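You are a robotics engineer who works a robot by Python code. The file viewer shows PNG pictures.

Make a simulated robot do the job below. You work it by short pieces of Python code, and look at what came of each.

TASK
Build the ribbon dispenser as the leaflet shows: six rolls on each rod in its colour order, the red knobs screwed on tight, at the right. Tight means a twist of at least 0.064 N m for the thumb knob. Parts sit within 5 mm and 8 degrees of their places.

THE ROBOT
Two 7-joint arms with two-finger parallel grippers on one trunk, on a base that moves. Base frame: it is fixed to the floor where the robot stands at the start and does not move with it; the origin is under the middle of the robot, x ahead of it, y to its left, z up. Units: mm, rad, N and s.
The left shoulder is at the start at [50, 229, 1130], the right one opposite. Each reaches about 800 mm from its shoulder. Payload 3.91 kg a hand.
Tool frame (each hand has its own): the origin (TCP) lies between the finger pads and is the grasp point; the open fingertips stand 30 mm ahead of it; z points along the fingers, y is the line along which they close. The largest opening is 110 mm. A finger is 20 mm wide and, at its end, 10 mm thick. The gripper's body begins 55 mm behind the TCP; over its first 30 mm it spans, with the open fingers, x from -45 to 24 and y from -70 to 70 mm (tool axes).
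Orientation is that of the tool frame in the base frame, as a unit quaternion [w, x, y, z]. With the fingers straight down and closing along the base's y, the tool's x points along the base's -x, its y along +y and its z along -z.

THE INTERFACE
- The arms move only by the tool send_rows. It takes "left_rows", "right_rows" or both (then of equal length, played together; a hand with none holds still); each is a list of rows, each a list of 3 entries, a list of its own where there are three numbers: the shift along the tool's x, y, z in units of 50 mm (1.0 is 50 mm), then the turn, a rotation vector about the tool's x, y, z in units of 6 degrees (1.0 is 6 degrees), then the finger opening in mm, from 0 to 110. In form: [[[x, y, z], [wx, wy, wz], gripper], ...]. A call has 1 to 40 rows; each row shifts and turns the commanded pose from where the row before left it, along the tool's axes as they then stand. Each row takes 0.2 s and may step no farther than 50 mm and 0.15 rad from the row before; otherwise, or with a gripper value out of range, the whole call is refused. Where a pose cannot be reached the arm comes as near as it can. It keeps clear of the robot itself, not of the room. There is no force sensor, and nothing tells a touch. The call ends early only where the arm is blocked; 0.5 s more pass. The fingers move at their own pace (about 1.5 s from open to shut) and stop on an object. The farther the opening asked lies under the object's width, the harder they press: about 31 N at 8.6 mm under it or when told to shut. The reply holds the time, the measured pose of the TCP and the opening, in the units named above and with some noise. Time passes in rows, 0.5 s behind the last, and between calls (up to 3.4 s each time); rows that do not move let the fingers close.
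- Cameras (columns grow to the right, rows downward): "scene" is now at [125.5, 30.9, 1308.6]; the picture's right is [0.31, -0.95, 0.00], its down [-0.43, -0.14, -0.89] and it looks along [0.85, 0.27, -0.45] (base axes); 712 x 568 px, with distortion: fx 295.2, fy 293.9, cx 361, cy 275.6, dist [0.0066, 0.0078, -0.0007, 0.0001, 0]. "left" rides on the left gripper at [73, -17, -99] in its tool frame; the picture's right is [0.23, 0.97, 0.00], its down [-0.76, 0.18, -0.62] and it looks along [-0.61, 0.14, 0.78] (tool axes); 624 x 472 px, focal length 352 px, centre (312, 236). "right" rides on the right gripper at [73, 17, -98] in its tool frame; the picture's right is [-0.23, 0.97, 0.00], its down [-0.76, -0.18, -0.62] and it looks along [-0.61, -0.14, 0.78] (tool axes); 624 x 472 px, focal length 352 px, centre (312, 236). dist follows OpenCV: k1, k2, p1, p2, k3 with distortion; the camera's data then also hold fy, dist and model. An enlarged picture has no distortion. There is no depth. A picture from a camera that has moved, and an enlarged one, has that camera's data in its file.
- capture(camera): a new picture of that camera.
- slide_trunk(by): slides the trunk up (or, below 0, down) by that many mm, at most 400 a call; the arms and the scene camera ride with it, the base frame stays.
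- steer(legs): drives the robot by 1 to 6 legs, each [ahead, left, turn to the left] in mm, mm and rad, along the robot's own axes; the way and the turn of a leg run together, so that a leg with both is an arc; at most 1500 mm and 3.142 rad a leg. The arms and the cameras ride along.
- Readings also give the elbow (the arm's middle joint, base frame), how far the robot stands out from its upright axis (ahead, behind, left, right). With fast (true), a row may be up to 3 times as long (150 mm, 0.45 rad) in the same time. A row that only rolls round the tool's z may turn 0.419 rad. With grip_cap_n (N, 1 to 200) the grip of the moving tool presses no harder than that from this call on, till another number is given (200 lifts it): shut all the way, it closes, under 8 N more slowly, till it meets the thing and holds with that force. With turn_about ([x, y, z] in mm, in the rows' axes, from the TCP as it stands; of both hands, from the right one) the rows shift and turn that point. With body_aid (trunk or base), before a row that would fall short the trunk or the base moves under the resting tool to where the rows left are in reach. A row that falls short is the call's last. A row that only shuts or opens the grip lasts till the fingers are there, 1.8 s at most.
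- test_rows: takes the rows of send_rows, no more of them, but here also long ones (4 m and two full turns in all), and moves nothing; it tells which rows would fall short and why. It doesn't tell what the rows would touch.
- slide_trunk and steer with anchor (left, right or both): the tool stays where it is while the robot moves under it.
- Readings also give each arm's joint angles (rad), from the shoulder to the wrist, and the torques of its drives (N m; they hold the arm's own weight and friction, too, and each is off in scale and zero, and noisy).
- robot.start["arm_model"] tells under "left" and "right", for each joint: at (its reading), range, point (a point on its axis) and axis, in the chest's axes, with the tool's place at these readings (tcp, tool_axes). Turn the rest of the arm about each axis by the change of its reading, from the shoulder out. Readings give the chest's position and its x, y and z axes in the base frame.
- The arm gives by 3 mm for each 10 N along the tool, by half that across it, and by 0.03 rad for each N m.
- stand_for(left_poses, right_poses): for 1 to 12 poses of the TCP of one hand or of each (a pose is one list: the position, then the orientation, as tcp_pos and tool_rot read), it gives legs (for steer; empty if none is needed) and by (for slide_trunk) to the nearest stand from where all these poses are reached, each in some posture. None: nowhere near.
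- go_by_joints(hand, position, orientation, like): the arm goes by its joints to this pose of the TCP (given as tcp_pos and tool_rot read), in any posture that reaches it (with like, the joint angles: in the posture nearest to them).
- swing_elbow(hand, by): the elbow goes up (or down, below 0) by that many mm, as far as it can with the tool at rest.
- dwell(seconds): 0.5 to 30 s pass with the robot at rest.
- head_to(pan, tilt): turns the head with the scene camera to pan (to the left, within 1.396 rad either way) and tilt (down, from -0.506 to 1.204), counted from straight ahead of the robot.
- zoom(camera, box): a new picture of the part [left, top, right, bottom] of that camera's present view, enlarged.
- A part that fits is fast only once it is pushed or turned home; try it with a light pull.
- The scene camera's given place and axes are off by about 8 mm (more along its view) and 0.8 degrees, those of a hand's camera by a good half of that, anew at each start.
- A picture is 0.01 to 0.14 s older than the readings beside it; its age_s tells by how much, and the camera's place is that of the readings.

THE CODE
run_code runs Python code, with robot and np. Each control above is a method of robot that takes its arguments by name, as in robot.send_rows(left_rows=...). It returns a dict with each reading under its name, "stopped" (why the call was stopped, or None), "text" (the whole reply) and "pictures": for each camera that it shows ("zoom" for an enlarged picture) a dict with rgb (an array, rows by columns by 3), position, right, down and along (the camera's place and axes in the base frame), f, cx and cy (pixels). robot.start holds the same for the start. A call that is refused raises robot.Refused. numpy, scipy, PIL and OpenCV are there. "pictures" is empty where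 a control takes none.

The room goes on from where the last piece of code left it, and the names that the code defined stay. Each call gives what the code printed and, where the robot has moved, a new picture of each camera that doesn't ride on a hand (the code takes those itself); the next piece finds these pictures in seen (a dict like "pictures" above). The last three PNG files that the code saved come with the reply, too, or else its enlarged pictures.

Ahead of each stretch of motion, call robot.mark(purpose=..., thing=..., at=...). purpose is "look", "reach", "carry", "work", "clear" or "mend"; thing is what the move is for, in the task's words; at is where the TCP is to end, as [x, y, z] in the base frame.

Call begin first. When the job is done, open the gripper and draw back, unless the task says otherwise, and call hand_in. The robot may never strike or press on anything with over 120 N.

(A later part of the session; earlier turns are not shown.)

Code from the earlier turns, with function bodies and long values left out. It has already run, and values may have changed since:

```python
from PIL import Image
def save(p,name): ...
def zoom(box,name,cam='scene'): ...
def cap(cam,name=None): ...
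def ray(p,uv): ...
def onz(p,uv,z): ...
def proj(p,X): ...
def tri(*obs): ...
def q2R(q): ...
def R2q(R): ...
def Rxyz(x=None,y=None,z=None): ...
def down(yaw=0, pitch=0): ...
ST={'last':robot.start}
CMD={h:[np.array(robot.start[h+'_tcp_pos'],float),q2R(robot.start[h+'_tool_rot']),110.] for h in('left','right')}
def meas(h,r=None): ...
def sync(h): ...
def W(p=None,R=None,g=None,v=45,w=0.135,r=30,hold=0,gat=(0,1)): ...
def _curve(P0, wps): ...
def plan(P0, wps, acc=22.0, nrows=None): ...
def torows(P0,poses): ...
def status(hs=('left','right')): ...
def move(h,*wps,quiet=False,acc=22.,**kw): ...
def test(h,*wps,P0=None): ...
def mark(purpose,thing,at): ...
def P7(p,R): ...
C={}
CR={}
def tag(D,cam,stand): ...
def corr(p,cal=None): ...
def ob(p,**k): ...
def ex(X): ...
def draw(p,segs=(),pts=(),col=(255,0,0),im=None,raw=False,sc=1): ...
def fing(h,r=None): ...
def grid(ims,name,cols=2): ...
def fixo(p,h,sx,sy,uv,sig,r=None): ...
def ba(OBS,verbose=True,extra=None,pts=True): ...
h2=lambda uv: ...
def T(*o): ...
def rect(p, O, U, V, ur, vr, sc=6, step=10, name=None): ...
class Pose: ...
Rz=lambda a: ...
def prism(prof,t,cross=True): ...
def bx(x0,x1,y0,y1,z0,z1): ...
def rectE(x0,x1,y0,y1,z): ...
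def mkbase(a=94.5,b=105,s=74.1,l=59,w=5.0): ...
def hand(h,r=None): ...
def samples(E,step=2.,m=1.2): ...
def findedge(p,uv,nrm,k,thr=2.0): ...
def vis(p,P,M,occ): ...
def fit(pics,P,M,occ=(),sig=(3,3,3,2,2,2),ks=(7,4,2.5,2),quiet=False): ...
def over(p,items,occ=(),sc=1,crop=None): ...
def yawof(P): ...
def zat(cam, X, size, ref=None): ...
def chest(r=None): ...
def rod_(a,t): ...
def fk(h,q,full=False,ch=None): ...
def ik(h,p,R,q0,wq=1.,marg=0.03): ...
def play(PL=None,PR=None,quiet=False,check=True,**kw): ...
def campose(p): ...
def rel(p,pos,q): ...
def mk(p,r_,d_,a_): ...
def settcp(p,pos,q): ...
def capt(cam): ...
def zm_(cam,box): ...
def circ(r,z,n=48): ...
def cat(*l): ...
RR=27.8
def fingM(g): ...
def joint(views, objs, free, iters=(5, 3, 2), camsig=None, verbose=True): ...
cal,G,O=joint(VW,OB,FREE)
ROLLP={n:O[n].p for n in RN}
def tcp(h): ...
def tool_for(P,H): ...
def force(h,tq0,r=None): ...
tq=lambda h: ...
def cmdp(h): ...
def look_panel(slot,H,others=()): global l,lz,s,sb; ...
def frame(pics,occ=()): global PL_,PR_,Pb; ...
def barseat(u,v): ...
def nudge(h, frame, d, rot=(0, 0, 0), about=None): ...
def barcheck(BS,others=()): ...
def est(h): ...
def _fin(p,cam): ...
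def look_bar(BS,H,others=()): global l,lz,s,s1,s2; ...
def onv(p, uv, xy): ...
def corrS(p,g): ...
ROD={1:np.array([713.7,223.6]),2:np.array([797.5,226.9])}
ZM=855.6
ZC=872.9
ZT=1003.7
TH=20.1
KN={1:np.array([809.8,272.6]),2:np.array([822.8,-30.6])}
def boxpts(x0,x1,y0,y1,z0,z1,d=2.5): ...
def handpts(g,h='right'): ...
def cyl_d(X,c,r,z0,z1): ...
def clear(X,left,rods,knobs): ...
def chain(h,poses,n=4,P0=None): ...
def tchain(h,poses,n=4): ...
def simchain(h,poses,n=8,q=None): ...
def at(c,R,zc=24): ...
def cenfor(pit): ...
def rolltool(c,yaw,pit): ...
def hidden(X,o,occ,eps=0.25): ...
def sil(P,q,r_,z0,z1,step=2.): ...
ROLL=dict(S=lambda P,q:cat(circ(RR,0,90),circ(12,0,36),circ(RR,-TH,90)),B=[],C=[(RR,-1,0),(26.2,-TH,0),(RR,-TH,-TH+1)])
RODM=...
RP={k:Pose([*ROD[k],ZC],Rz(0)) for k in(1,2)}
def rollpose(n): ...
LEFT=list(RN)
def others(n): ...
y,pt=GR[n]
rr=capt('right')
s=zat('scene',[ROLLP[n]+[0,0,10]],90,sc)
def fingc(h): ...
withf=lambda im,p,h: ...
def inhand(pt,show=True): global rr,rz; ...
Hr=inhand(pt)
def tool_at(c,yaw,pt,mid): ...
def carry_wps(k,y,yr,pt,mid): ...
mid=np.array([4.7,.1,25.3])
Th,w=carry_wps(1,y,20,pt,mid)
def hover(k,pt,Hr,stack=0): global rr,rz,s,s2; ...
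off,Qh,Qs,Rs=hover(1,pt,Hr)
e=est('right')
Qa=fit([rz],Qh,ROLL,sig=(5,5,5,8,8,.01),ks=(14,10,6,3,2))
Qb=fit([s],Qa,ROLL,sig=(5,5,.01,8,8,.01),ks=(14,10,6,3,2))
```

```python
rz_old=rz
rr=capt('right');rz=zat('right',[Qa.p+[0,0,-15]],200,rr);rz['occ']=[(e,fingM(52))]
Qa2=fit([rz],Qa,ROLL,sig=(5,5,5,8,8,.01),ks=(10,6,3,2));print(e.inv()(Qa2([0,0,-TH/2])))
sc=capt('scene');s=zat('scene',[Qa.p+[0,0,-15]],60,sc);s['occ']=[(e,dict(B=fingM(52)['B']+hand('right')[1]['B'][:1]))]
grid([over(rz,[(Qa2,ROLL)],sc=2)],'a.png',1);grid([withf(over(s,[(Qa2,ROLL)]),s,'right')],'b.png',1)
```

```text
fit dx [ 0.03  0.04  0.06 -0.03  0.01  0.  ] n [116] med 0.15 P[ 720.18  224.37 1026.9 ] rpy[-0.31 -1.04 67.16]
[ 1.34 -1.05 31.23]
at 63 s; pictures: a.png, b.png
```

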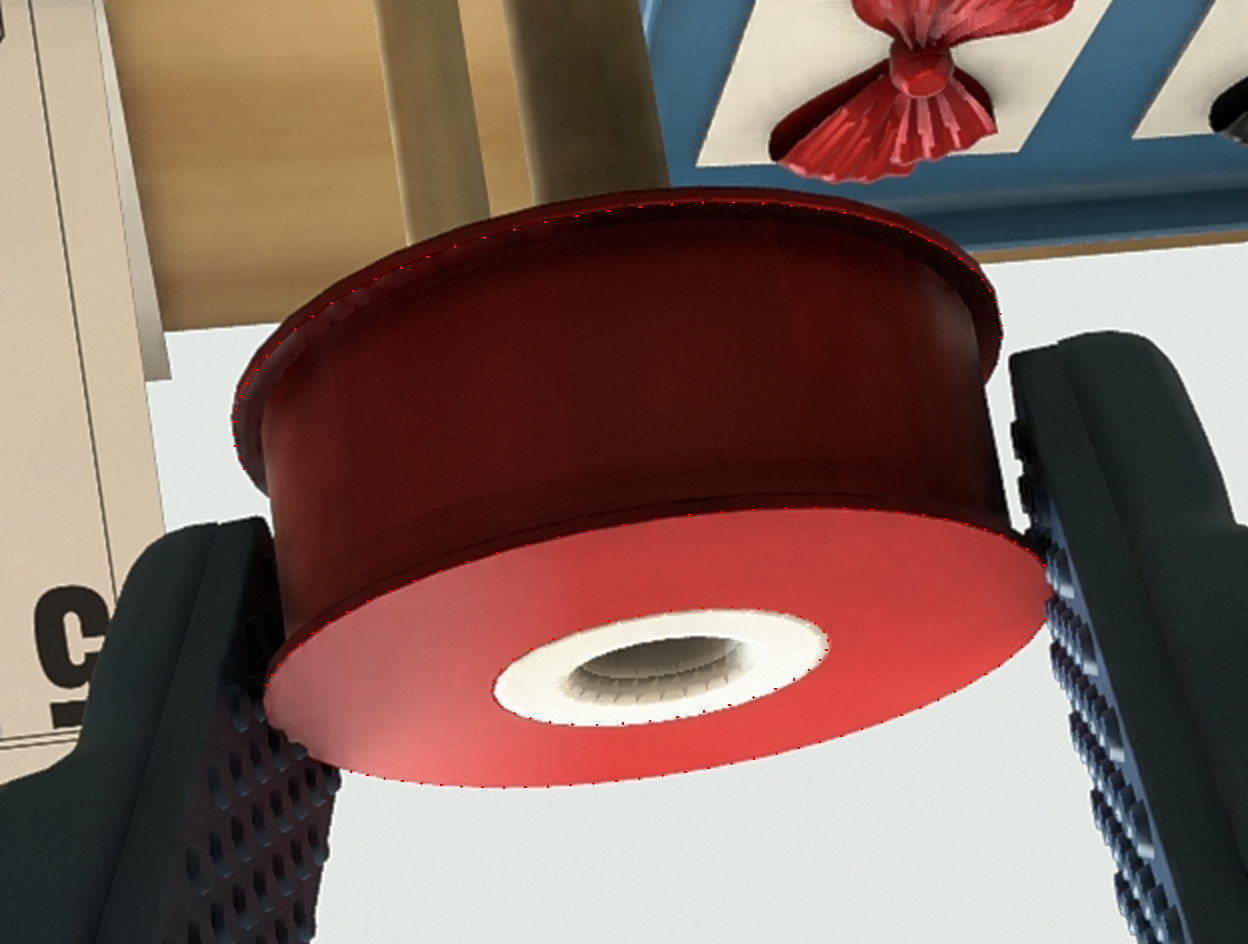

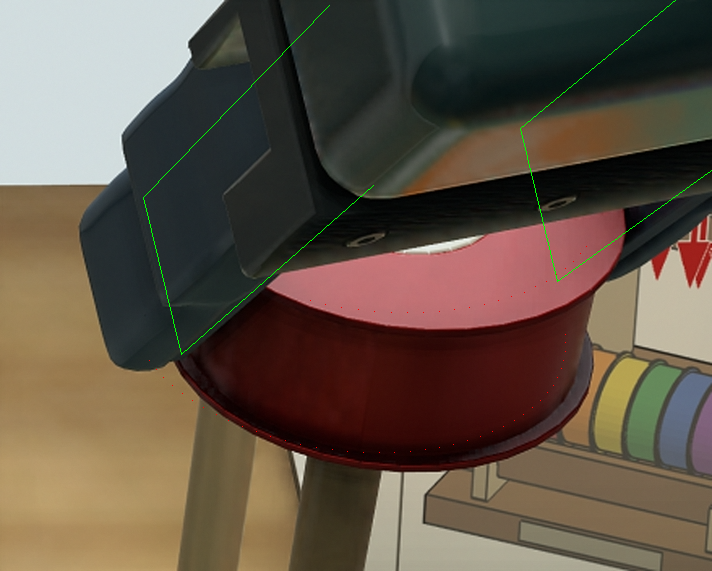

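```python
ROLL=dict(S=lambda P,q:cat(circ(RR,0,90),circ(12,0,36),circ(RR,-TH,90)),B=[],C=[(RR,-1,0),(26.2,-TH,0),(RR,-TH,-TH+1)])
ROLLT=dict(S=lambda P,q:cat(circ(RR,0,120),circ(12,0,48),sil(P,q,26.2,-17,-3,1.5)),B=[],C=ROLL['C'])
RODT=dict(S=lambda P,q:(lambda X,D:(X-[0,0,125],D))(*RODM['S'](P*Pose([0,0,-125],Rz(0)),q)),B=[],C=[(5.03,-125,-2),(3,-2,5.8)])
def hover(k,pt,Hr,stack=0):
    global rr,rz,s,s2
    e=est('right');rr=capt('right');sc=capt('scene');P=e*Hr;P=Pose(P.p,Rz(0))
    rz=zat('right',[P.p+[0,0,-30]],260,rr);rr['occ']=rz['occ']=[(e,fingM(meas('right')[2]))]
    s=zat('scene',[P.p+[0,0,-28]],64,sc);s['occ']=[(e,dict(B=fingM(meas('right')[2])['B']+[bx(-45,25,-71,71,-200,-54)]))]
    st=[(Pose([*ROD[k],ZC+TH*(i+1)],Rz(0)),ROLL) for i in range(stack)]
    Qh=fit([rz],P,ROLL,sig=(6,6,4,4,4,.01),ks=(16,12,8,5,3,2),quiet=True)
    g0=Pose(Qh.p+e.R.apply([1.2,.4,-1.6]),Qh.R)
    Qs=fit([s],g0,ROLL,sig=(5,5,.01,.3,.3,.01),ks=(18,12,8,5,3,2),quiet=True)
    top=Pose(RP[k]([0,0,125]),Rz(0))
    Rh=fit([rz],top,RODT,occ=[(Qh,ROLL)]+st,sig=(2,2,.01,.2,.2,.01),ks=(12,6,3,2),quiet=True)
    Rs=fit([s],top,RODT,occ=[(Qs,ROLL)]+st,sig=(2,2,.01,.2,.2,.01),ks=(8,5,3,2),quiet=True)
    A_=[];b_=[]
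    for p_,Q_,R_ in((rz,Qh,Rh),(s,Qs,Rs)):
        v=R_.p-corr(p_)['position'];nn=np.array([-v[1],v[0]]);nn/=np.linalg.norm(nn);A_.append(nn);b_.append(nn@(Q_([0,0,-TH/2])-R_.p)[:2])
    off=np.linalg.solve(A_,b_)
    print('roll(hand)',Qh,'mid',e.inv()(Qh([0,0,-TH/2])),'\nroll-rod: hand',(g0([0,0,-TH/2]))[:2]-ROD[k],'scene',(Qs([0,0,-TH/2]))[:2]-ROD[k],'lateral',np.round(b_,2),'=> off',off,'| rod h',Rh.p[:2],'s',Rs.p[:2])
    grid([over(rz,[(Qh,ROLL),(Rh,RODT)]),over(s,[(Qs,ROLL),(Rs,RODT)])],'a.png');return off,Qh,Qs,Rs
off,Qh,Qs,Rs=hover(1,pt,Hr)
```

```text
roll(hand) P[ 720.24  224.35 1026.85] rpy[ 0.85 -0.69 -0.01] mid [ 1.34 -1.09 31.31] 
roll-rod: hand [4.7 0.6] scene [ 2.81 -2.33] lateral [-1.21 -1.48] => off [-0.58 -1.4 ] | rod h [713.57 224.04] s [714.15 223.22]
at 63 s; pictures: a.png
```

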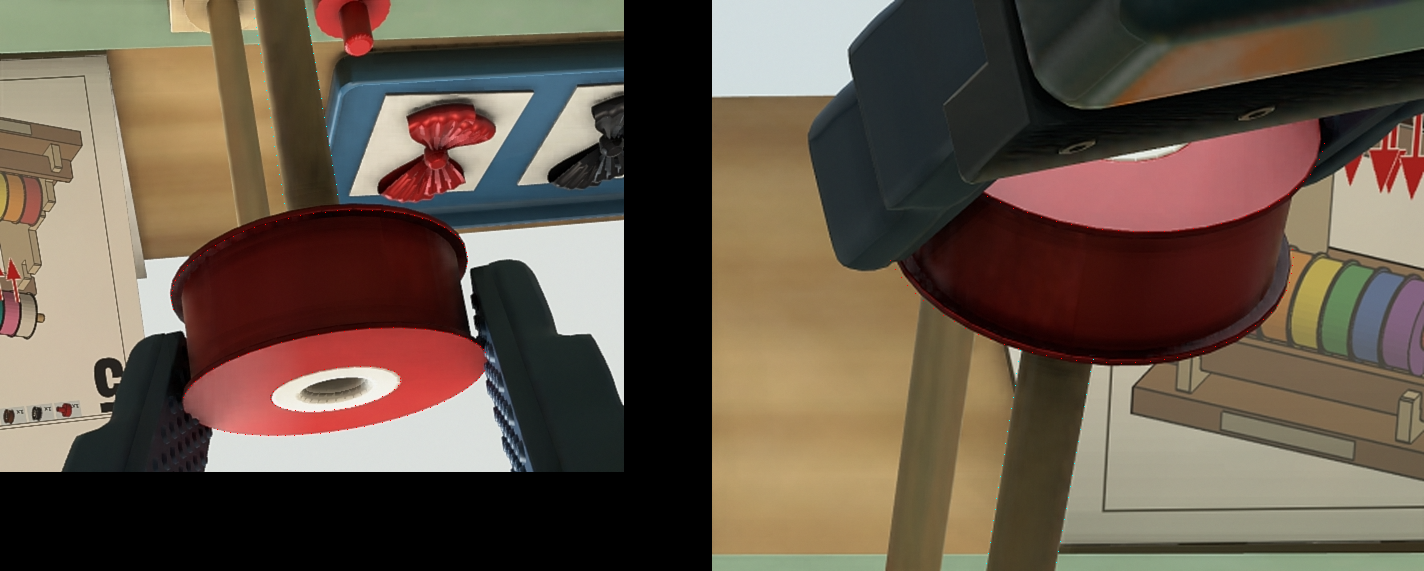

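```python
def radial(p,P,r_,z,k=6,occ=(),mode='r'):
    M=dict(S=lambda P,q:circ(r_,z,120),B=[],C=ROLL['C']);q,X,uv,nr=vis(p,P,M,occ)
    if len(X)<5: return None
    m,ok,g=findedge(p,uv,nr,k);D=X*[1,1,0]/r_ if mode=='r' else np.tile([0,0,1.],(len(X),1))
    J=((proj(q,P(X+D))-uv)*nr).sum(1);e_=((m-uv)*nr).sum(1);k_=ok&(np.abs(J)>.6*np.abs(J).max())
    return round(float(np.median(e_[k_]/J[k_])),2)
for nme in('red','green','purple','yellow','blue'):
    P=Pose(O[nme].p,Rz(0));o=[]
    for p_ in(C['r1'],C['r2'],CR['r1'],CR['r2']):
        try: o.append((radial(p_,P,RR,0,3),radial(p_,P,12,0,3),radial(p_,P,RR,-TH,5,mode='z')))
        except Exception: o.append(None)
    print(nme,o)
print('held',radial(rz,Qh,RR,0,3),radial(rz,Qh,12,0,3))
Q=O['red'];az=np.radians(-41)
i1=rect(C['r1'],Q([-RR*np.cos(az),-RR*np.sin(az),0]),[np.sin(az),-np.cos(az),0],[0,0,1],(-8,8),(-26,4),16,2)
v=Qh.p-corr(rz)['position'];az=np.arctan2(v[1],v[0])
i2=rect(rz,Qh([-RR*np.cos(az),-RR*np.sin(az),0]),[np.sin(az),-np.cos(az),0],Qh.R.apply([0,0,1]),(-8,8),(-26,4),16,2)
az=np.radians(-11.3);i3=rect(s,Qs([-RR*np.cos(az),-RR*np.sin(az),0]),[np.sin(az),-np.cos(az),0],[0,0,1],(-8,8),(-26,4),16,2)
br=lambda i:Image.fromarray((255*(np.asarray(i)/255.)**.5).astype(np.uint8))
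grid([br(i1),br(i2),br(i3)],'a.png',3)
i4=rect(s,Qs.p,[np.sin(az),-np.cos(az),0],[np.cos(az),np.sin(az),0],(-35,35),(-45,10),10,5);grid([br(i4)],'b.png',1)
```

```text
red [(-0.03, -0.11, 0.07), (-0.03, -0.09, 0.04), (-0.19, -0.12, -1.79), (-0.04, -0.11, -0.95)]
green [(None, None, None), (0.05, -0.14, 0.03), (-0.04, -0.17, -0.16), (None, None, None)]
purple [(0.02, -0.2, -0.03), (0.02, -0.19, 0.01), (-0.06, 0.02, -0.95), (-0.15, 0.03, -0.96)]
yellow [(0.07, -0.25, -0.49), (None, None, None), (None, None, None), (0.03, -0.06, -1.27)]
blue [(-0.01, -0.21, 0.03), (-0.03, -0.2, 0.01), (-0.06, -0.06, -0.63), (-0.41, None, None)]
held 0.01 -0.09
at 63 s; pictures: a.png, b.png
```

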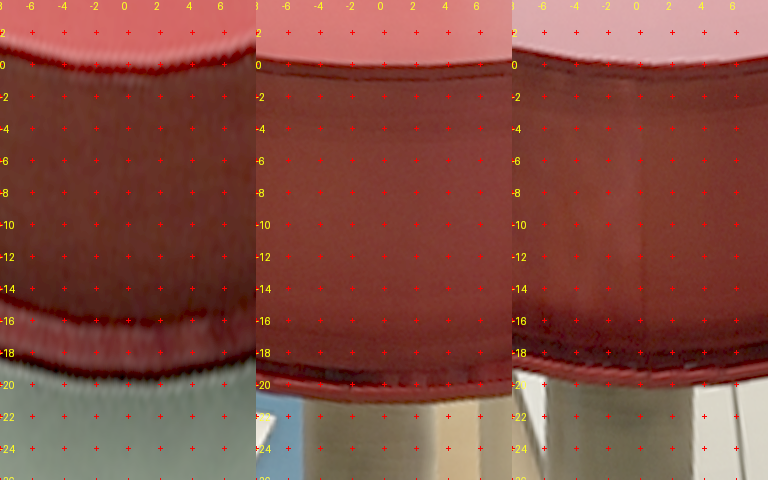

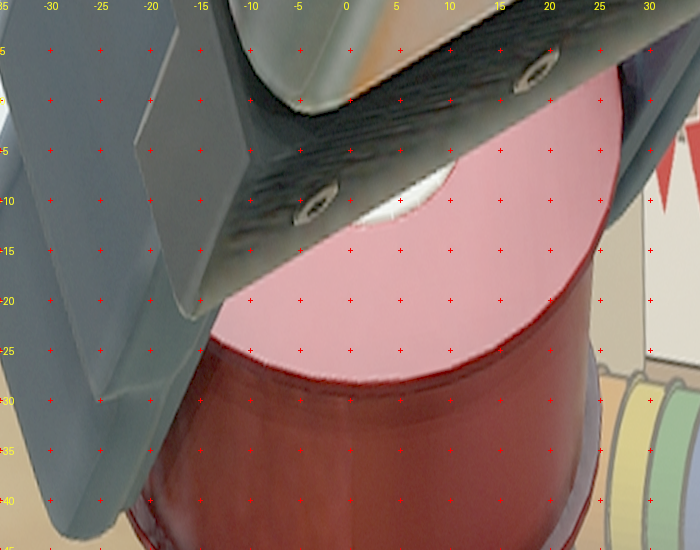

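```python
def SQ(k):
    f=lambda X,D:(X*[1,k,1],D*[1,k,1])
    return dict(S=lambda P,q:f(*cat(circ(RR,0,90),circ(11.9,0,36),circ(RR,-TH,90))),B=[],C=[(RR*k,-1,0),(26.2*k,-TH,0),(RR*k,-TH,-TH+1)])
e=est('right')
for kq in(1,.97,.955,.945,.935):
    P=Pose(e(cenfor(40))+[0,0,TH/2],Rz(20));Qx=fit([rz],P,SQ(kq),sig=(6,6,4,4,4,.01),ks=(12,8,5,3,2));print(kq,e.inv()(Qx([0,0,-TH/2])))
    Qy=fit([s],Qx,SQ(kq),sig=(6,6,.01,.3,.3,.01),ks=(12,8,5,3,2))
```

```text
fit dx [ 7.3  -1.14 -3.02  0.53 -0.93 -0.  ] n [124] med 0.17 P[ 720.22  224.35 1026.86] rpy[ 0.53 -0.93 20.  ]
1 [ 1.35 -1.09 31.29]
fit dx [-2.15 -0.93 -0.    0.03 -0.01 -0.  ] n [18] med 0.41 P[ 718.52  222.74 1026.81] rpy[ 0.56 -0.94 20.  ]
fit dx [ 2.45 -0.55 -1.46  0.5  -0.26 -0.  ] n [126] med 0.24 P[ 715.46  223.25 1028.42] rpy[ 0.5  -0.26 20.  ]
0.97 [ 4.14 -0.47 26.89]
fit dx [-1.96 -1.23 -0.    0.07 -0.03 -0.  ] n [51] med 0.35 P[ 714.04  221.43 1028.4 ] rpy[ 0.57 -0.3  20.  ]
fit dx [ 1.49 -0.42 -1.13  0.45 -0.19  0.  ] n [129] med 0.16 P[ 714.52  223.05 1028.75] rpy[ 0.45 -0.19 20.  ]
0.955 [ 4.67 -0.35 26.02]
fit dx [-1.59 -0.9   0.   -0.1   0.14  0.  ] n [59] med 0.17 P[ 713.33  221.65 1028.74] rpy[ 0.35 -0.05 20.  ]
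fit dx [ 0.69 -0.26 -0.85  0.38 -0.09  0.  ] n [123] med 0.33 P[ 713.71  222.92 1029.03] rpy[ 0.38 -0.09 20.  ]
0.945 [ 5.12 -0.2  25.28]
fit dx [-1.25 -0.81  0.   -0.15  0.12  0.  ] n [51] med 0.21 P[ 712.82  221.73 1029.02] rpy[ 0.23  0.03 20.  ]
fit dx [-0.69 -0.11 -0.41  0.35  0.06  0.  ] n [104] med 0.19 P[ 712.36  222.59 1029.47] rpy[ 0.35  0.06 20.  ]
0.935 [ 5.92 -0.04 24.04]
fit dx [-0.55 -0.53  0.   -0.15  0.09  0.  ] n [45] med 0.35 P[ 712.03  221.91 1029.46] rpy[ 0.2   0.16 20.  ]
at 63 s; pictures: none, as the robot has not moved
```

```python
ROLLH=SQ(.95)
p=CMD['right'][0]+[.4,1.3,0];t0=tq('right');pH=p.copy()
mark('carry','red roll',p+[0,0,-135])
move('right',W(p+[0,0,-2],v=5,r=1),W(p+[0,0,-30],v=10,hold=1));print('F',force('right',t0))
def heldview(k,yr,pt,mid):
    e=est('right');rr=capt('right');sc=capt('scene');P=Pose(e(mid)+[0,0,TH/2],Rz(yr))
    rz=zat('right',[P.p+[0,0,-10]],260,rr);rz['occ']=[(e,fingM(meas('right')[2]))]
    s=zat('scene',[P.p+[0,0,-20],[*ROD[k],ZC]],80,sc)
    Q=fit([rz],P,ROLLH,sig=(3,3,3,4,4,.01),ks=(8,5,3,2),quiet=True);print(Q,'mid',e.inv()(Q([0,0,-TH/2])))
    grid([over(rz,[(Q,ROLLH)]),over(s,[(RP[k],RODM)],occ=[(Q,ROLL)])],'a.png');return Q
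Q=heldview(1,20,40,mid)
```

```text
right t 64.3 pos [ 702.7  222.1 1013.2] err [0.46 1.62 2.05] roterr [0.29 0.02 0.09] open 52.0 | q [1.892, 0.709, -1.831, 2.096, -2.047, 1.096, -1.901] elb [513.4, -108.7, 1203.3] tq [10.84, -0.56, 5.56, -0.61, -0.49, -0.3, 0.14]
F [-3.09 -1.56 -0.16  0.3  -0.62  0.08]
P[714.46 224.94 998.81] rpy[ 0.46 -0.17 20.  ] mid [ 4.85 -0.3  25.72]
at 64 s; pictures: scene, a.png
```

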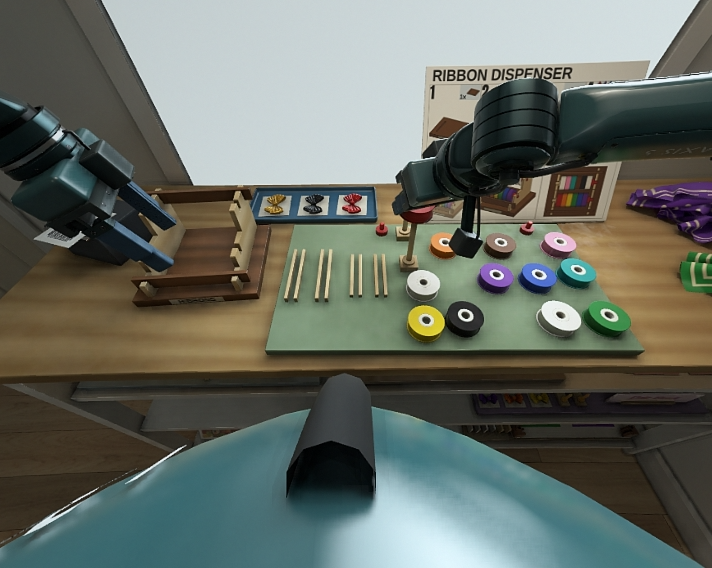

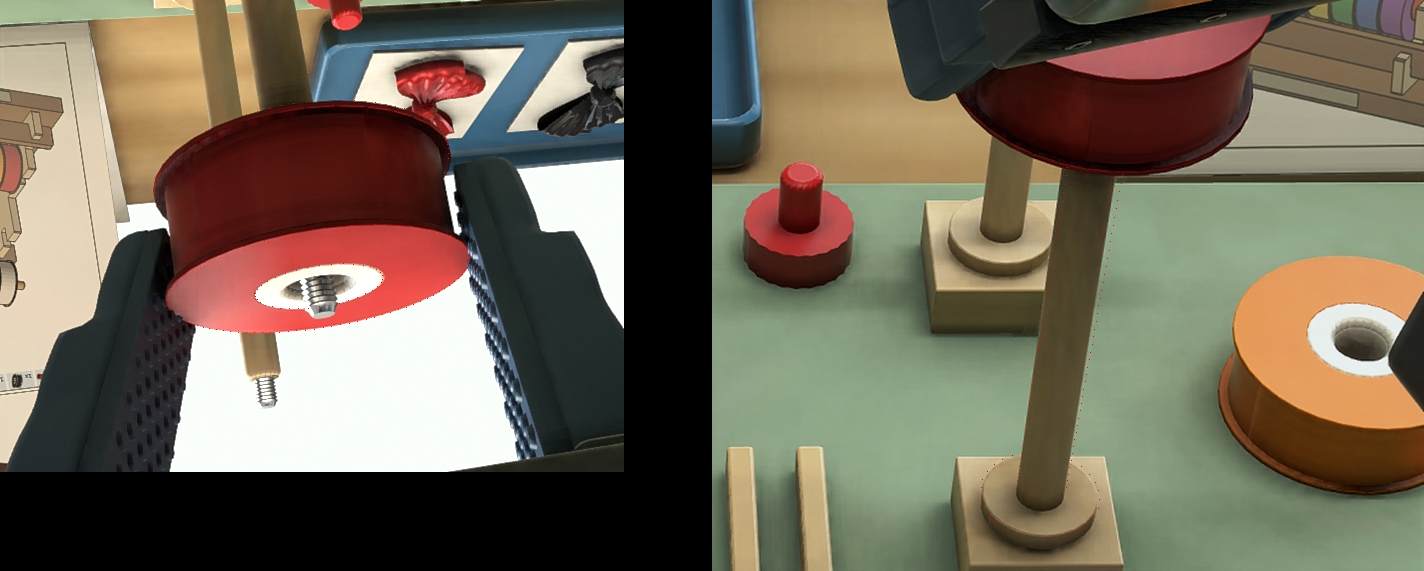

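```python
STACK={1:0,2:0};RODS=[1,2];KNOBS=[1,2]
def pathclear(h,poses,skip=(),skiprod=None):
    best={}
    for ps in poses:
        X=ps[0]+ps[1].apply(handpts(round(ps[2]),h))
        d={n:cyl_d(X,ROLLP[n],RR,ZM,876) for n in LEFT if n not in skip}
        for k in(1,2): d['hold%d'%k]=cyl_d(X,ROD[k],22,ZM,869)
        for k in RODS:
            d['rod%d'%k]=cyl_d(X,ROD[k],5,ZM,ZT)
            if STACK[k]: d['stack%d'%k]=cyl_d(X,ROD[k],RR,ZC,ZC+TH*STACK[k])
        for k in KNOBS: d['kn%d'%k]=cyl_d(X,KN[k],13,ZM,880)
        d['mat']=X[:,2].min()-ZM
        m=(X[:,1]<200)&(X[:,1]>-240)
        if m.any(): d['leaflet']=(862+(X[m,2]-837)*.1-X[m,0]).min()
        for n,v in d.items(): best[n]=min(best.get(n,1e9),v)
    o=sorted(best.items(),key=lambda x:x[1])[:5];print('clear',[(n,round(float(v),1)) for n,v in o]);return dict(best)
from functools import lru_cache
handpts=lru_cache(None)(handpts)
def dense(h,wps): return [[c[0],c[1],c[2]] for c in _curve(CMD[h],wps)[::4]]
p=CMD['right'][0]+[0,-.5,-104.8]
move('right',W(p+[0,0,12],v=35,r=5),W(p,v=10,hold=1));print('F',force('right',t0))
Q=heldview(1,20,40,mid)
LEFT.remove('red');STACK[1]=1
n='orange';y,pt=30,40;Tg=rolltool([*ROLLP[n][:2],866.3],y,pt)
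zt=CMD['right'][1].apply([0,0,1]);zg=Tg.R.apply([0,0,1])
w=[W(g=64,hold=1),W(p-zt*68,v=35,r=25),W(Tg.p-zg*60+[0,-8,8],Tg.R,66,r=25),W(Tg.p,v=20,hold=1)]
pathclear('right',dense('right',w)[10:]);test('right',*w)
```

```text
right t 65.7 pos [705.4 220.5 910.3] err [3.16 0.52 3.95] roterr [ 0.18 -0.    0.05] open 52.0 | q [1.681, 0.679, -1.951, 2.066, -2.372, 1.005, -1.751] elb [527.0, -101.9, 1151.4] tq [11.01, -0.95, 5.13, -0.09, -0.52, -0.28, 0.2]
F [-5.06 -1.63 -0.    0.34 -0.94 -0.04]
P[717.39 224.59 897.63] rpy[ 0.39 -0.17 20.  ] mid [ 4.91 -0.27 25.55]
clear [('stack1', -1.8), ('orange', 3.9), ('mat', 5.7), ('rod1', 7.9), ('hold1', 8.9)]
9 rows: every row is in reach
at 66 s; pictures: scene, a.png
```

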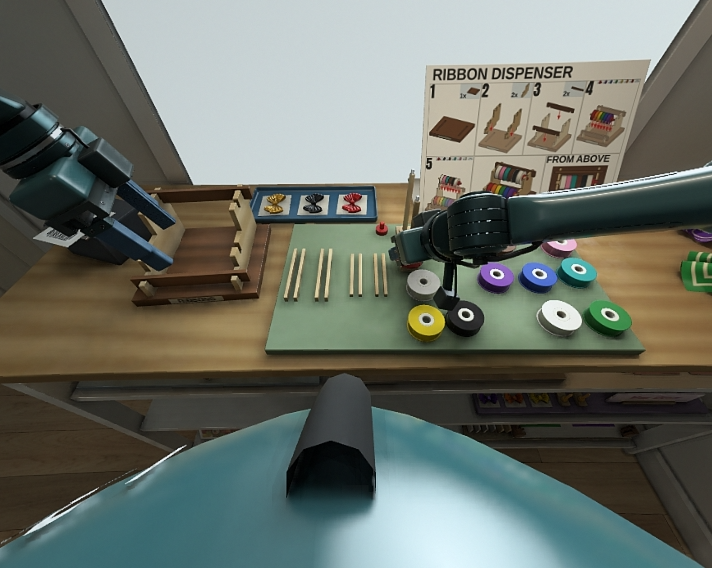

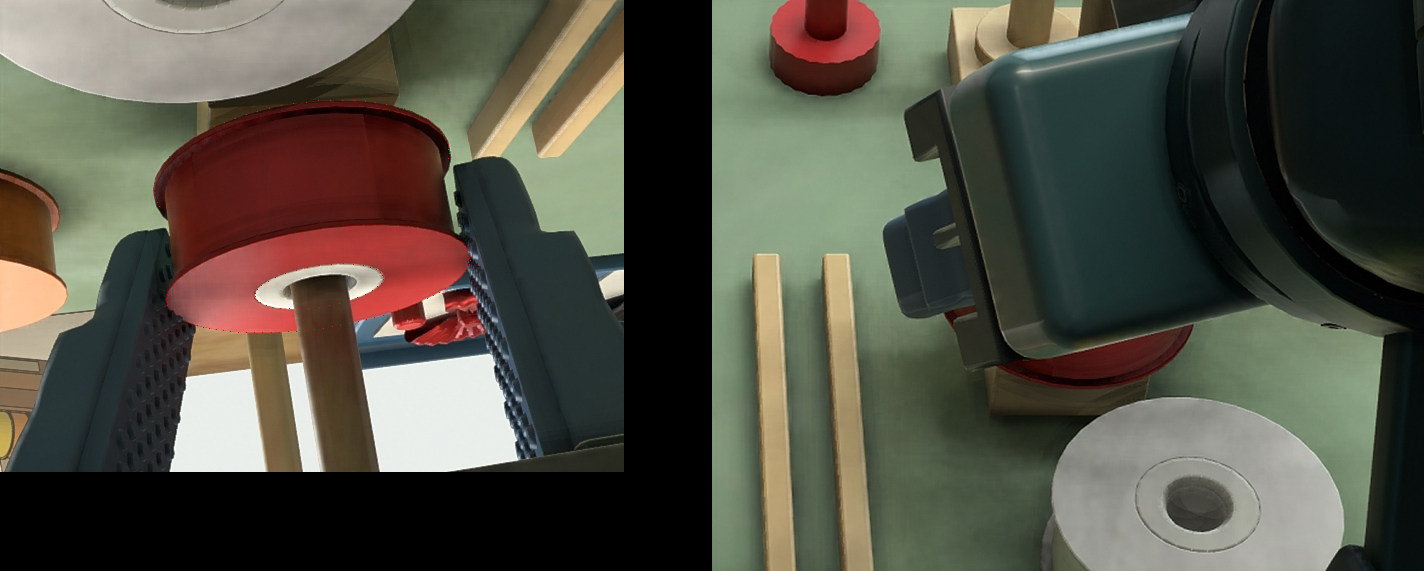

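```python
LOG=[]
def est(h):
    m=tcp(h);c=cmdp(h)
    if np.linalg.norm(m.p-c.p)>6.5: return m
    return Pose(.85*c.p+.15*m.p,m.R)
def status(hs=('left','right')):
    r=ST['last']
    for h in hs:
        p,R,g=meas(h); e=np.degrees((R*CMD[h][1].inv()).as_rotvec());f=fk(h,r[h+'_joint angles'])[0]-CMD[h][0];LOG.append((h,r,CMD[h][0].copy()))
        print(h,'t',r['t'],'cmd',CMD[h][0],'err',p-CMD[h][0],'fk',f,'rot',e,'open',g,'| q',r[h+'_joint angles'],'tq',r[h+'_joint torques'])
status(['right'])
mark('clear','red roll',p-zt*68);move('right',w[0],quiet=True)
mark('reach','orange roll',Tg.p);move('right',*w[1:],W(g=40,hold=1))
def inhand(yaw,pt):
    global rr,rz
    rr=capt('right');e=est('right');P=Pose(e(cenfor(pt))+[0,0,TH/2-.5],Rz(yaw))
    rz=zat('right',[P.p+[0,0,-10]],260,rr);rr['occ']=rz['occ']=[(e,fingM(meas('right')[2]))]
    Q=fit([rz],P,ROLLH,sig=(3,3,3,3,3,.01),ks=(12,8,5,3,2));m=e.inv()(Q([0,0,-TH/2]));print('in hand: mid',m,'want',cenfor(pt))
    grid([over(x,[(Q,ROLLH)]) for x in(rr,rz)],'a.png');return m
m=inhand(y,pt)
sc=capt('scene');s=zat('scene',[[*ROD[1],ZC],[*ROD[1],ZT]],80,sc);save(s,'b.png')
```

```text
right t 65.7 cmd [702.24 219.98 906.35] err [3.16 0.52 3.95] fk [ 2.72 -0.28  2.95] rot [ 0.18 -0.    0.05] open 52.0 | q [1.681, 0.679, -1.951, 2.066, -2.372, 1.005, -1.751] tq [11.01, -0.95, 5.13, -0.09, -0.52, -0.28, 0.2]
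right t 69.4 cmd [750.9  144.69 888.11] err [1.5  0.11 1.59] fk [0.11 1.29 2.37] rot [-0.06 -0.    0.33] open 53.2 | q [1.667, 0.873, -2.012, 1.887, -2.182, 0.648, -2.276] tq [11.35, -0.64, 5.71, -0.04, -0.16, -0.54, 0.16]
fit dx [ 0.54 -0.27 -1.12  0.25 -0.12  0.  ] n [118] med 0.19 P[761.76 150.59 874.96] rpy[ 0.25 -0.12 30.  ]
in hand: mid [ 5.73 -0.23 25.78] want [ 5.11  0.   24.18]
at 69 s; pictures: scene, a.png, b.png
```

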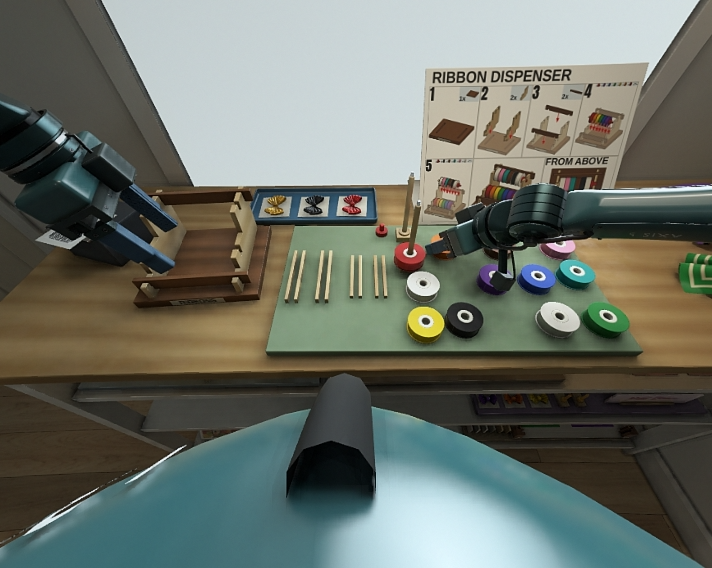

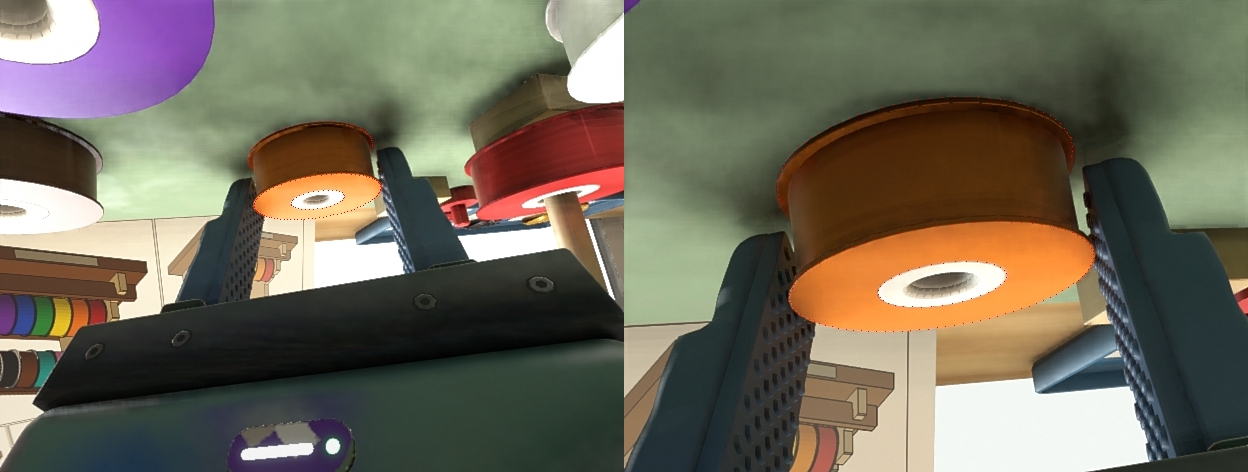

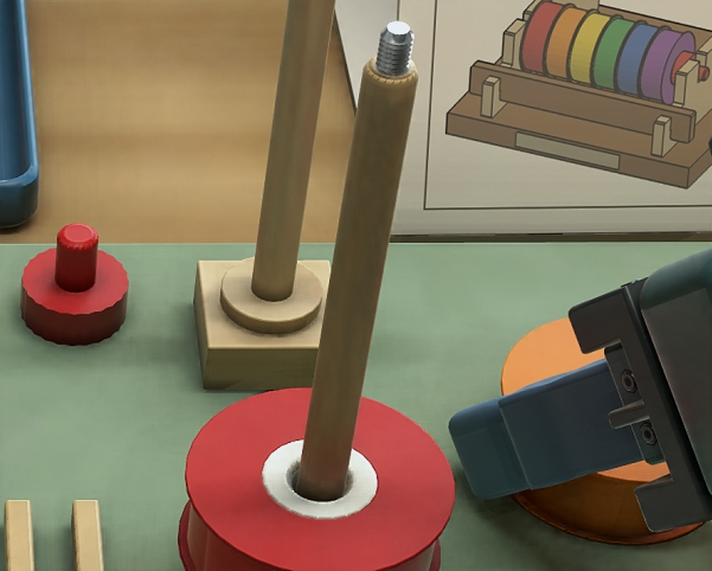

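```python
def rollclear(poses,mid):
    o=1e9
    for ps in poses:
        c=ps[0]+ps[1].apply(mid)
        for k in RODS:
            a=np.hypot(*(c[:2]-ROD[k]))-RR-5;b=c[2]-TH/2-ZT;o=min(o,max(a,b) if min(a,b)<0 else np.hypot(a,b))
    return o
def hover(k,yr,mid,stack):
    global rr,rz,s
    e=est('right');rr=capt('right');sc=capt('scene');P=Pose(e(mid)+[0,0,TH/2],Rz(yr))
    rz=zat('right',[P.p+[0,0,-30]],260,rr);rr['occ']=rz['occ']=[(e,fingM(meas('right')[2]))]
    s=zat('scene',[P.p+[0,0,-28]],64,sc);s['occ']=[(e,dict(B=fingM(meas('right')[2])['B']+[bx(-45,25,-71,71,-200,-54)]))]
    st=[(Pose([*ROD[k],ZC+TH*(i+1)],Rz(0)),ROLL) for i in range(stack)]
    Qh=fit([rz],P,ROLLH,sig=(2,2,2,3,3,.01),ks=(8,5,3,2),quiet=True)
    Qs=fit([s],Qh,ROLLH,sig=(4,4,.01,.3,.3,.01),ks=(14,10,6,3,2),quiet=True)
    top=Pose(RP[k]([0,0,125]),Rz(0));o=[]
    for p_,Q_ in((rz,Qh),(s,Qs)):
        try: o.append(fit([p_],top,RODT,occ=[(Q_,ROLL)]+st,sig=(2,2,.01,.2,.2,.01),ks=(10,6,3,2),quiet=True))
        except Exception: o.append(top)
    Rh,Rs=o;dh=(Qh([0,0,-TH/2])-Rh.p)[:2];ds=(Qs([0,0,-TH/2])-Rs.p)[:2];off=(dh+ds)/2
    print('roll',Qh,'mid',e.inv()(Qh([0,0,-TH/2])),'| off hand',dh,'scene',ds,'| rod h',Rh.p[:2],'s',Rs.p[:2])
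    grid([over(rz,[(Qh,ROLLH),(Rh,RODT)]),over(s,[(Qs,ROLLH),(Rs,RODT)])],'a.png');return off,np.linalg.norm(dh-ds),Qh
def carry(n,k,y,yr,pt,m):
    mid=np.array([m[0],-.3,m[2]]);Th,w=carry_wps(k,y,yr,pt,mid);d=dense('right',w)
    c=pathclear('right',d[3:],skip=[n]);rc=rollclear(d,mid);print('roll to rods',round(rc,1))
    assert rc>4 and min(v for a,v in c.items() if a!='mat')>2.5
    mark('carry',n.rstrip('12')+' roll',Th.p);move('right',*w)
    return hover(k,yr,mid,STACK[k])
off,dis,Qh=carry('orange',1,30,20,40,m)
```

```text
clear [('mat', 10.0), ('rod1', 12.8), ('black', 21.2), ('stack1', 24.3), ('purple', 32.3)]
roll to rods 5.6
right t 71.5 cmd [ 702.15  219.71 1042.18] err [-0.65  0.79  3.02] fk [-1.    1.33  1.75] rot [-0.09 -0.16  0.18] open 52.8 | q [2.033, 0.695, -1.888, 2.086, -1.93, 1.066, -1.923] tq [10.58, -1.47, 5.04, -2.27, -0.37, -0.37, 0.18]
roll P[ 714.07  223.9  1029.1 ] rpy[ 0.06 -0.28 20.  ] mid [ 5.46 -0.27 26.24] | off hand [0.18 0.85] scene [-1.76  0.67] | rod h [713.93 223.07] s [713.93 223.47]
at 71 s; pictures: scene, a.png
```

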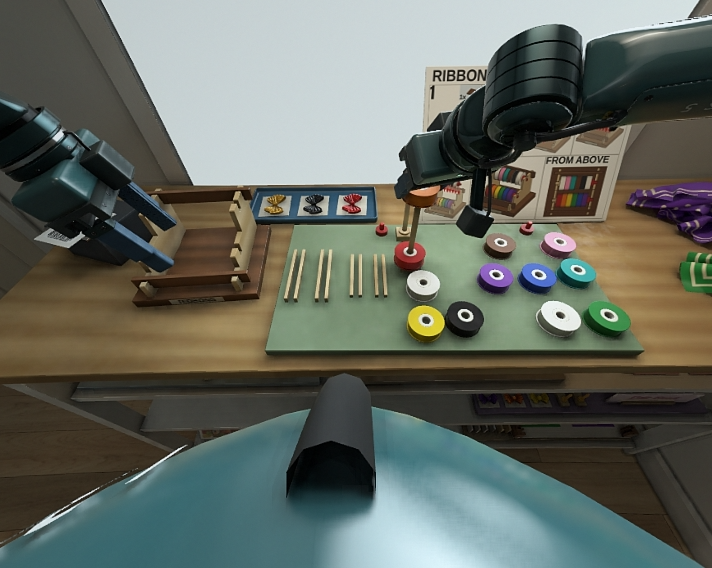

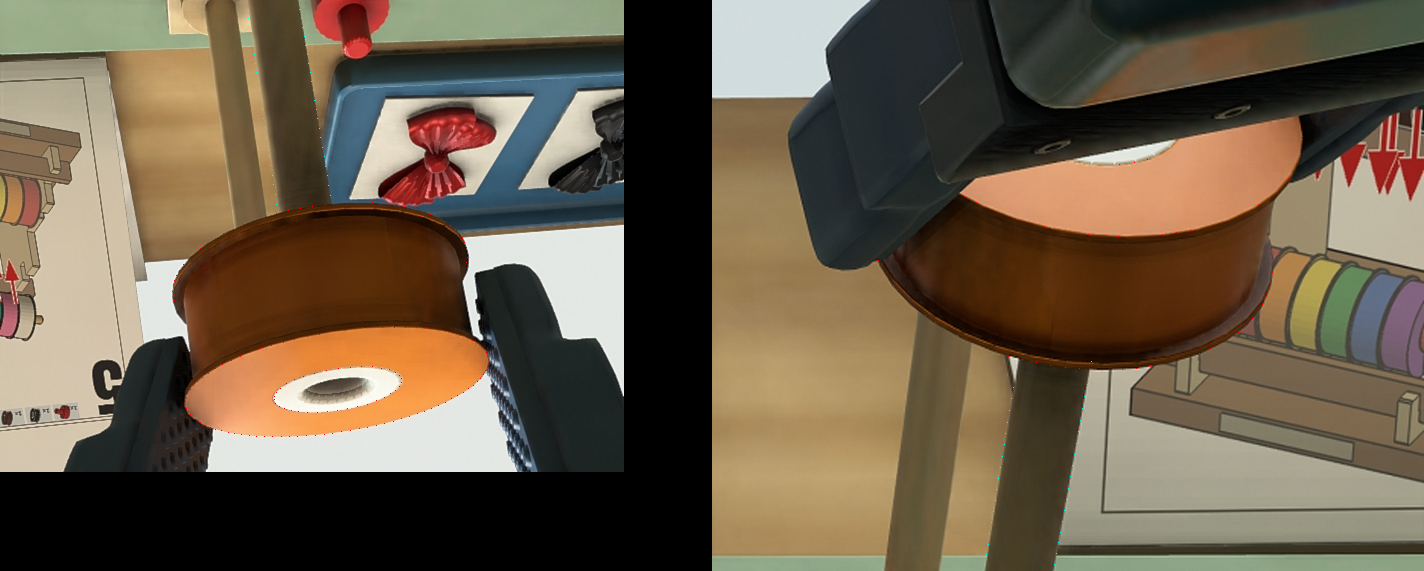

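```python
def thread(n,k,off,Qh,short=0.):
    p=CMD['right'][0]-[*off,0];dz=Qh.p[2]-(ZC+TH*(STACK[k]+1))-.3-short;t0=tq('right')
    mark('carry',n.rstrip('12')+' roll',p-[0,0,dz])
    w=[W(p+[0,0,-2],v=6,r=1)]
    if dz>50: w+=[W(p+[0,0,-20],v=10,r=2),W(p+[0,0,-dz+8],v=32,r=3)]
    move('right',*w,W(p+[0,0,-dz],v=10,hold=1));F_=force('right',t0);print('F',F_)
    LEFT.remove(n);STACK[k]+=1
    assert meas('right')[0][2]-CMD['right'][0][2]<6.5 and F_[2]>-6
def nextgrasp(n,y,pt,back=68,via=None,prev='roll'):
    Tg=rolltool([*ROLLP[n][:2],866.0],y,pt);p=CMD['right'][0];zt=CMD['right'][1].apply([0,0,1])
    g0=CMD['right'][2];CMD['right'][2]=64
    w=[W(p-zt*back,v=35,r=25)]+(via(Tg) if via else [])+[W(Tg.p+[0,0,62],Tg.R,66,r=32),W(Tg.p,v=20,hold=1)]
    c=pathclear('right',dense('right',w));CMD['right'][2]=g0
    assert min(v for a,v in c.items() if a!='mat')>3.4
    mark('clear',prev+' roll',p-zt*back);move('right',W(g=64,hold=1),quiet=True)
    mark('reach',n.rstrip('12')+' roll',Tg.p);move('right',*w,W(g=40,hold=1))
    return inhand(y,pt)
thread('orange',1,off,Qh)
m=nextgrasp('yellow',-50,24,back=60,prev='orange')
```

```text
right t 73.3 cmd [702.94 218.95 926.48] err [0.76 0.45 3.22] fk [0.42 1.14 2.84] rot [-0.09 -0.16  0.18] open 52.8 | q [1.796, 0.665, -2.016, 2.086, -2.309, 0.979, -1.728] tq [11.66, -0.23, 5.5, -0.16, -0.52, -0.05, 0.18]
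F [-9.52 -6.25  4.65  0.51 -1.05  0.1 ]
clear [('stack1', 3.5), ('mat', 5.2), ('yellow', 5.2), ('rod1', 7.6), ('white1', 8.9)]
right t 78.4 cmd [578.1  208.8  889.87] err [-0.9  -1.    0.63] fk [-0.9  -0.41  1.59] rot [ 0.02 -0.22 -0.05] open 52.6 | q [1.707, 0.374, -1.923, 2.126, -1.82, 1.621, -0.468] tq [10.49, 0.05, 4.43, -0.03, -0.11, 0.25, 0.13]
fit dx [ 0.2  -0.14  0.19 -0.12 -0.09  0.  ] n [119] med 0.36 P[580.04 206.06 875.85] rpy[ -0.12  -0.09 -50.  ]
in hand: mid [ 6.83 -0.16 23.42] want [ 6.91  0.   23.06]
at 78 s; pictures: scene, a.png
```

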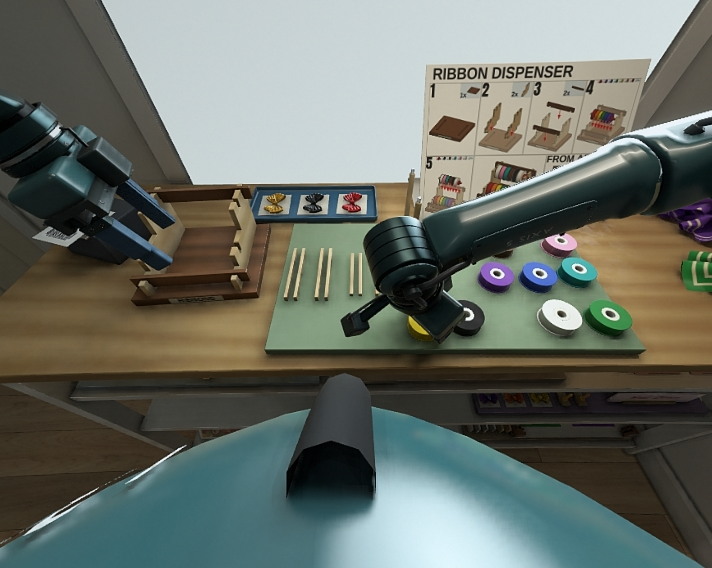

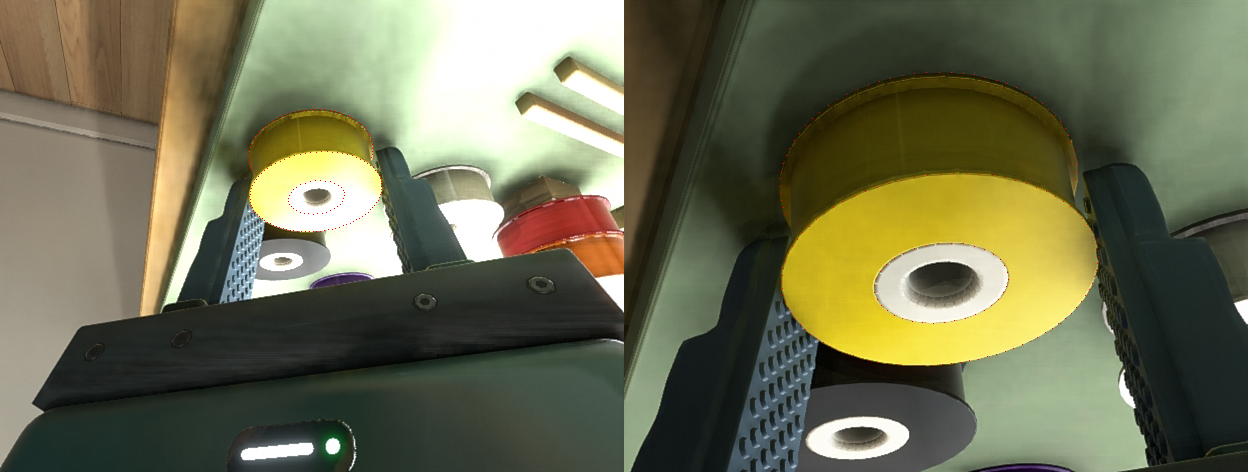

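```python
def carry_wps(k,y,yr,pt,mid):
    p0=CMD['right'][0];Th=tool_at([*ROD[k],ZT+TH/2+5],yr,pt,mid);d=p0[:2]-Th.p[:2];L=np.linalg.norm(d);d/=L
    return Th,[W(p0+[0,0,48],v=30,r=28),W([*(Th.p[:2]+d*min(70,L*.8)),Th.p[2]+16],down(y+(yr-y)*.8,pt),r=35),W(Th.p+[0,0,16],Th.R,r=13),W(Th.p,v=10,hold=1)]
off,dis,Qh=carry('yellow',1,-50,10,24,m)
```

```text
clear [('black', 8.9), ('mat', 10.2), ('white1', 15.4), ('rod1', 16.9), ('rod2', 62.8)]
roll to rods 5.6
right t 81.2 cmd [ 710.41  223.33 1042.93] err [0.69 1.67 2.57] fk [0.65 2.06 1.84] rot [ 0.16 -0.32 -0.12] open 52.1 | q [1.871, 0.574, -1.651, 1.84, -1.688, 1.4, -1.995] tq [12.27, 0.15, 5.44, -0.98, -0.3, -0.21, 0.17]
roll P[ 714.14  224.06 1028.86] rpy[-0.53 -0.57 10.  ] mid [ 6.68 -0.28 23.87] | off hand [-1.05  1.8 ] scene [0.03 1.74] | rod h [715.3  222.19] s [714.16 223.31]
at 81 s; pictures: scene, a.png
```

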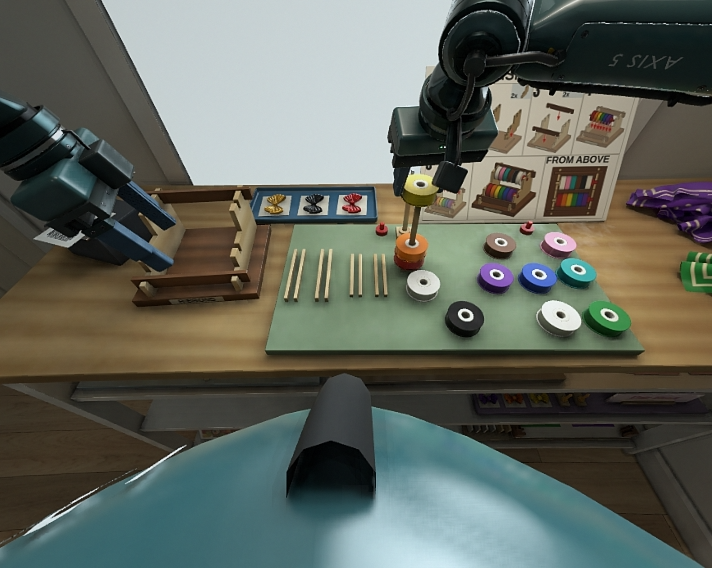

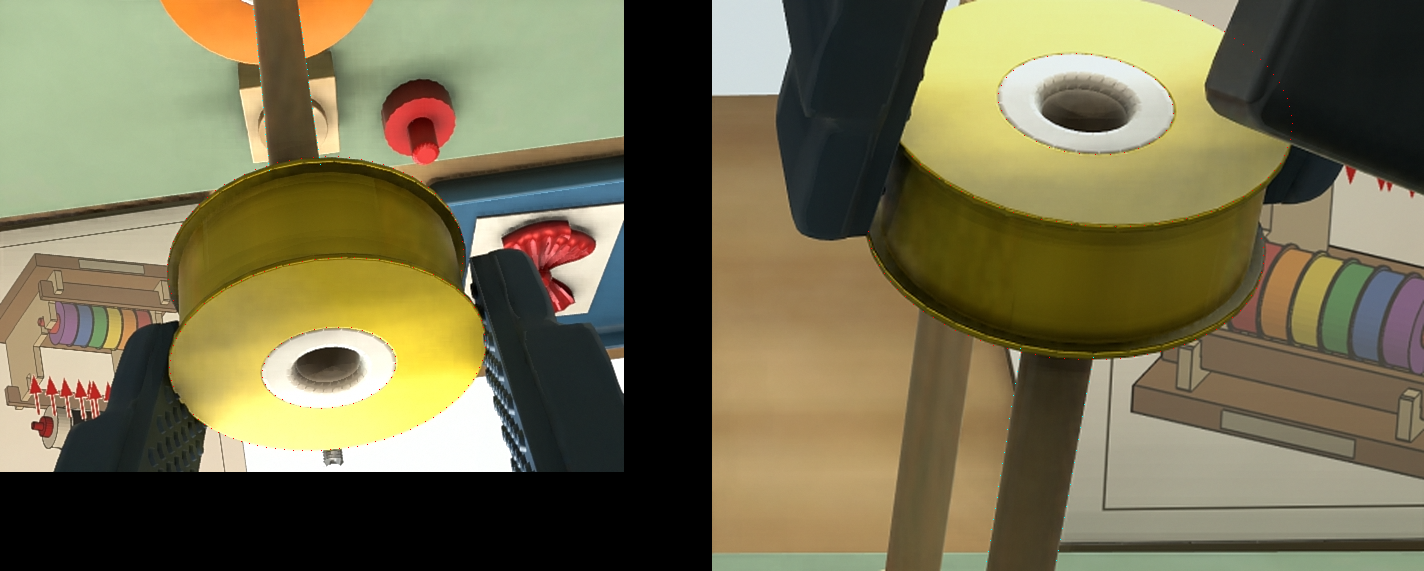

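```python
thread('yellow',1,off,Qh,short=1.2)
m=nextgrasp('green',-45,24,back=92,prev='yellow')
```

```text
right t 82.9 cmd [710.92 221.56 948.76] err [ 0.88 -2.46  2.94] fk [ 0.58 -0.66  3.71] rot [ 0.29 -0.31 -0.21] open 52.1 | q [1.73, 0.588, -1.773, 1.888, -1.881, 1.257, -1.908] tq [11.56, -0.5, 5.59, -0.76, -0.23, -0.21, 0.13]
F [ 0.06  1.95 -0.25 -0.33  0.08 -0.1 ]
clear [('stack1', 2.7), ('rod1', 4.7), ('mat', 5.2), ('green', 5.2), ('white2', 17.9)]
Traceback (most recent call last):
  File "code68", line 2, in <module>
    m=nextgrasp('green',-45,24,back=92,prev='yellow')
  File "code66", line 14, in nextgrasp
    assert min(v for a,v in c.items() if a!='mat')>3.4
           ^^^^^^^^^^^^^^^^^^^^^^^^^^^^^^^^^^^^^^^^^^^
AssertionError
at 83 s; pictures: scene
```

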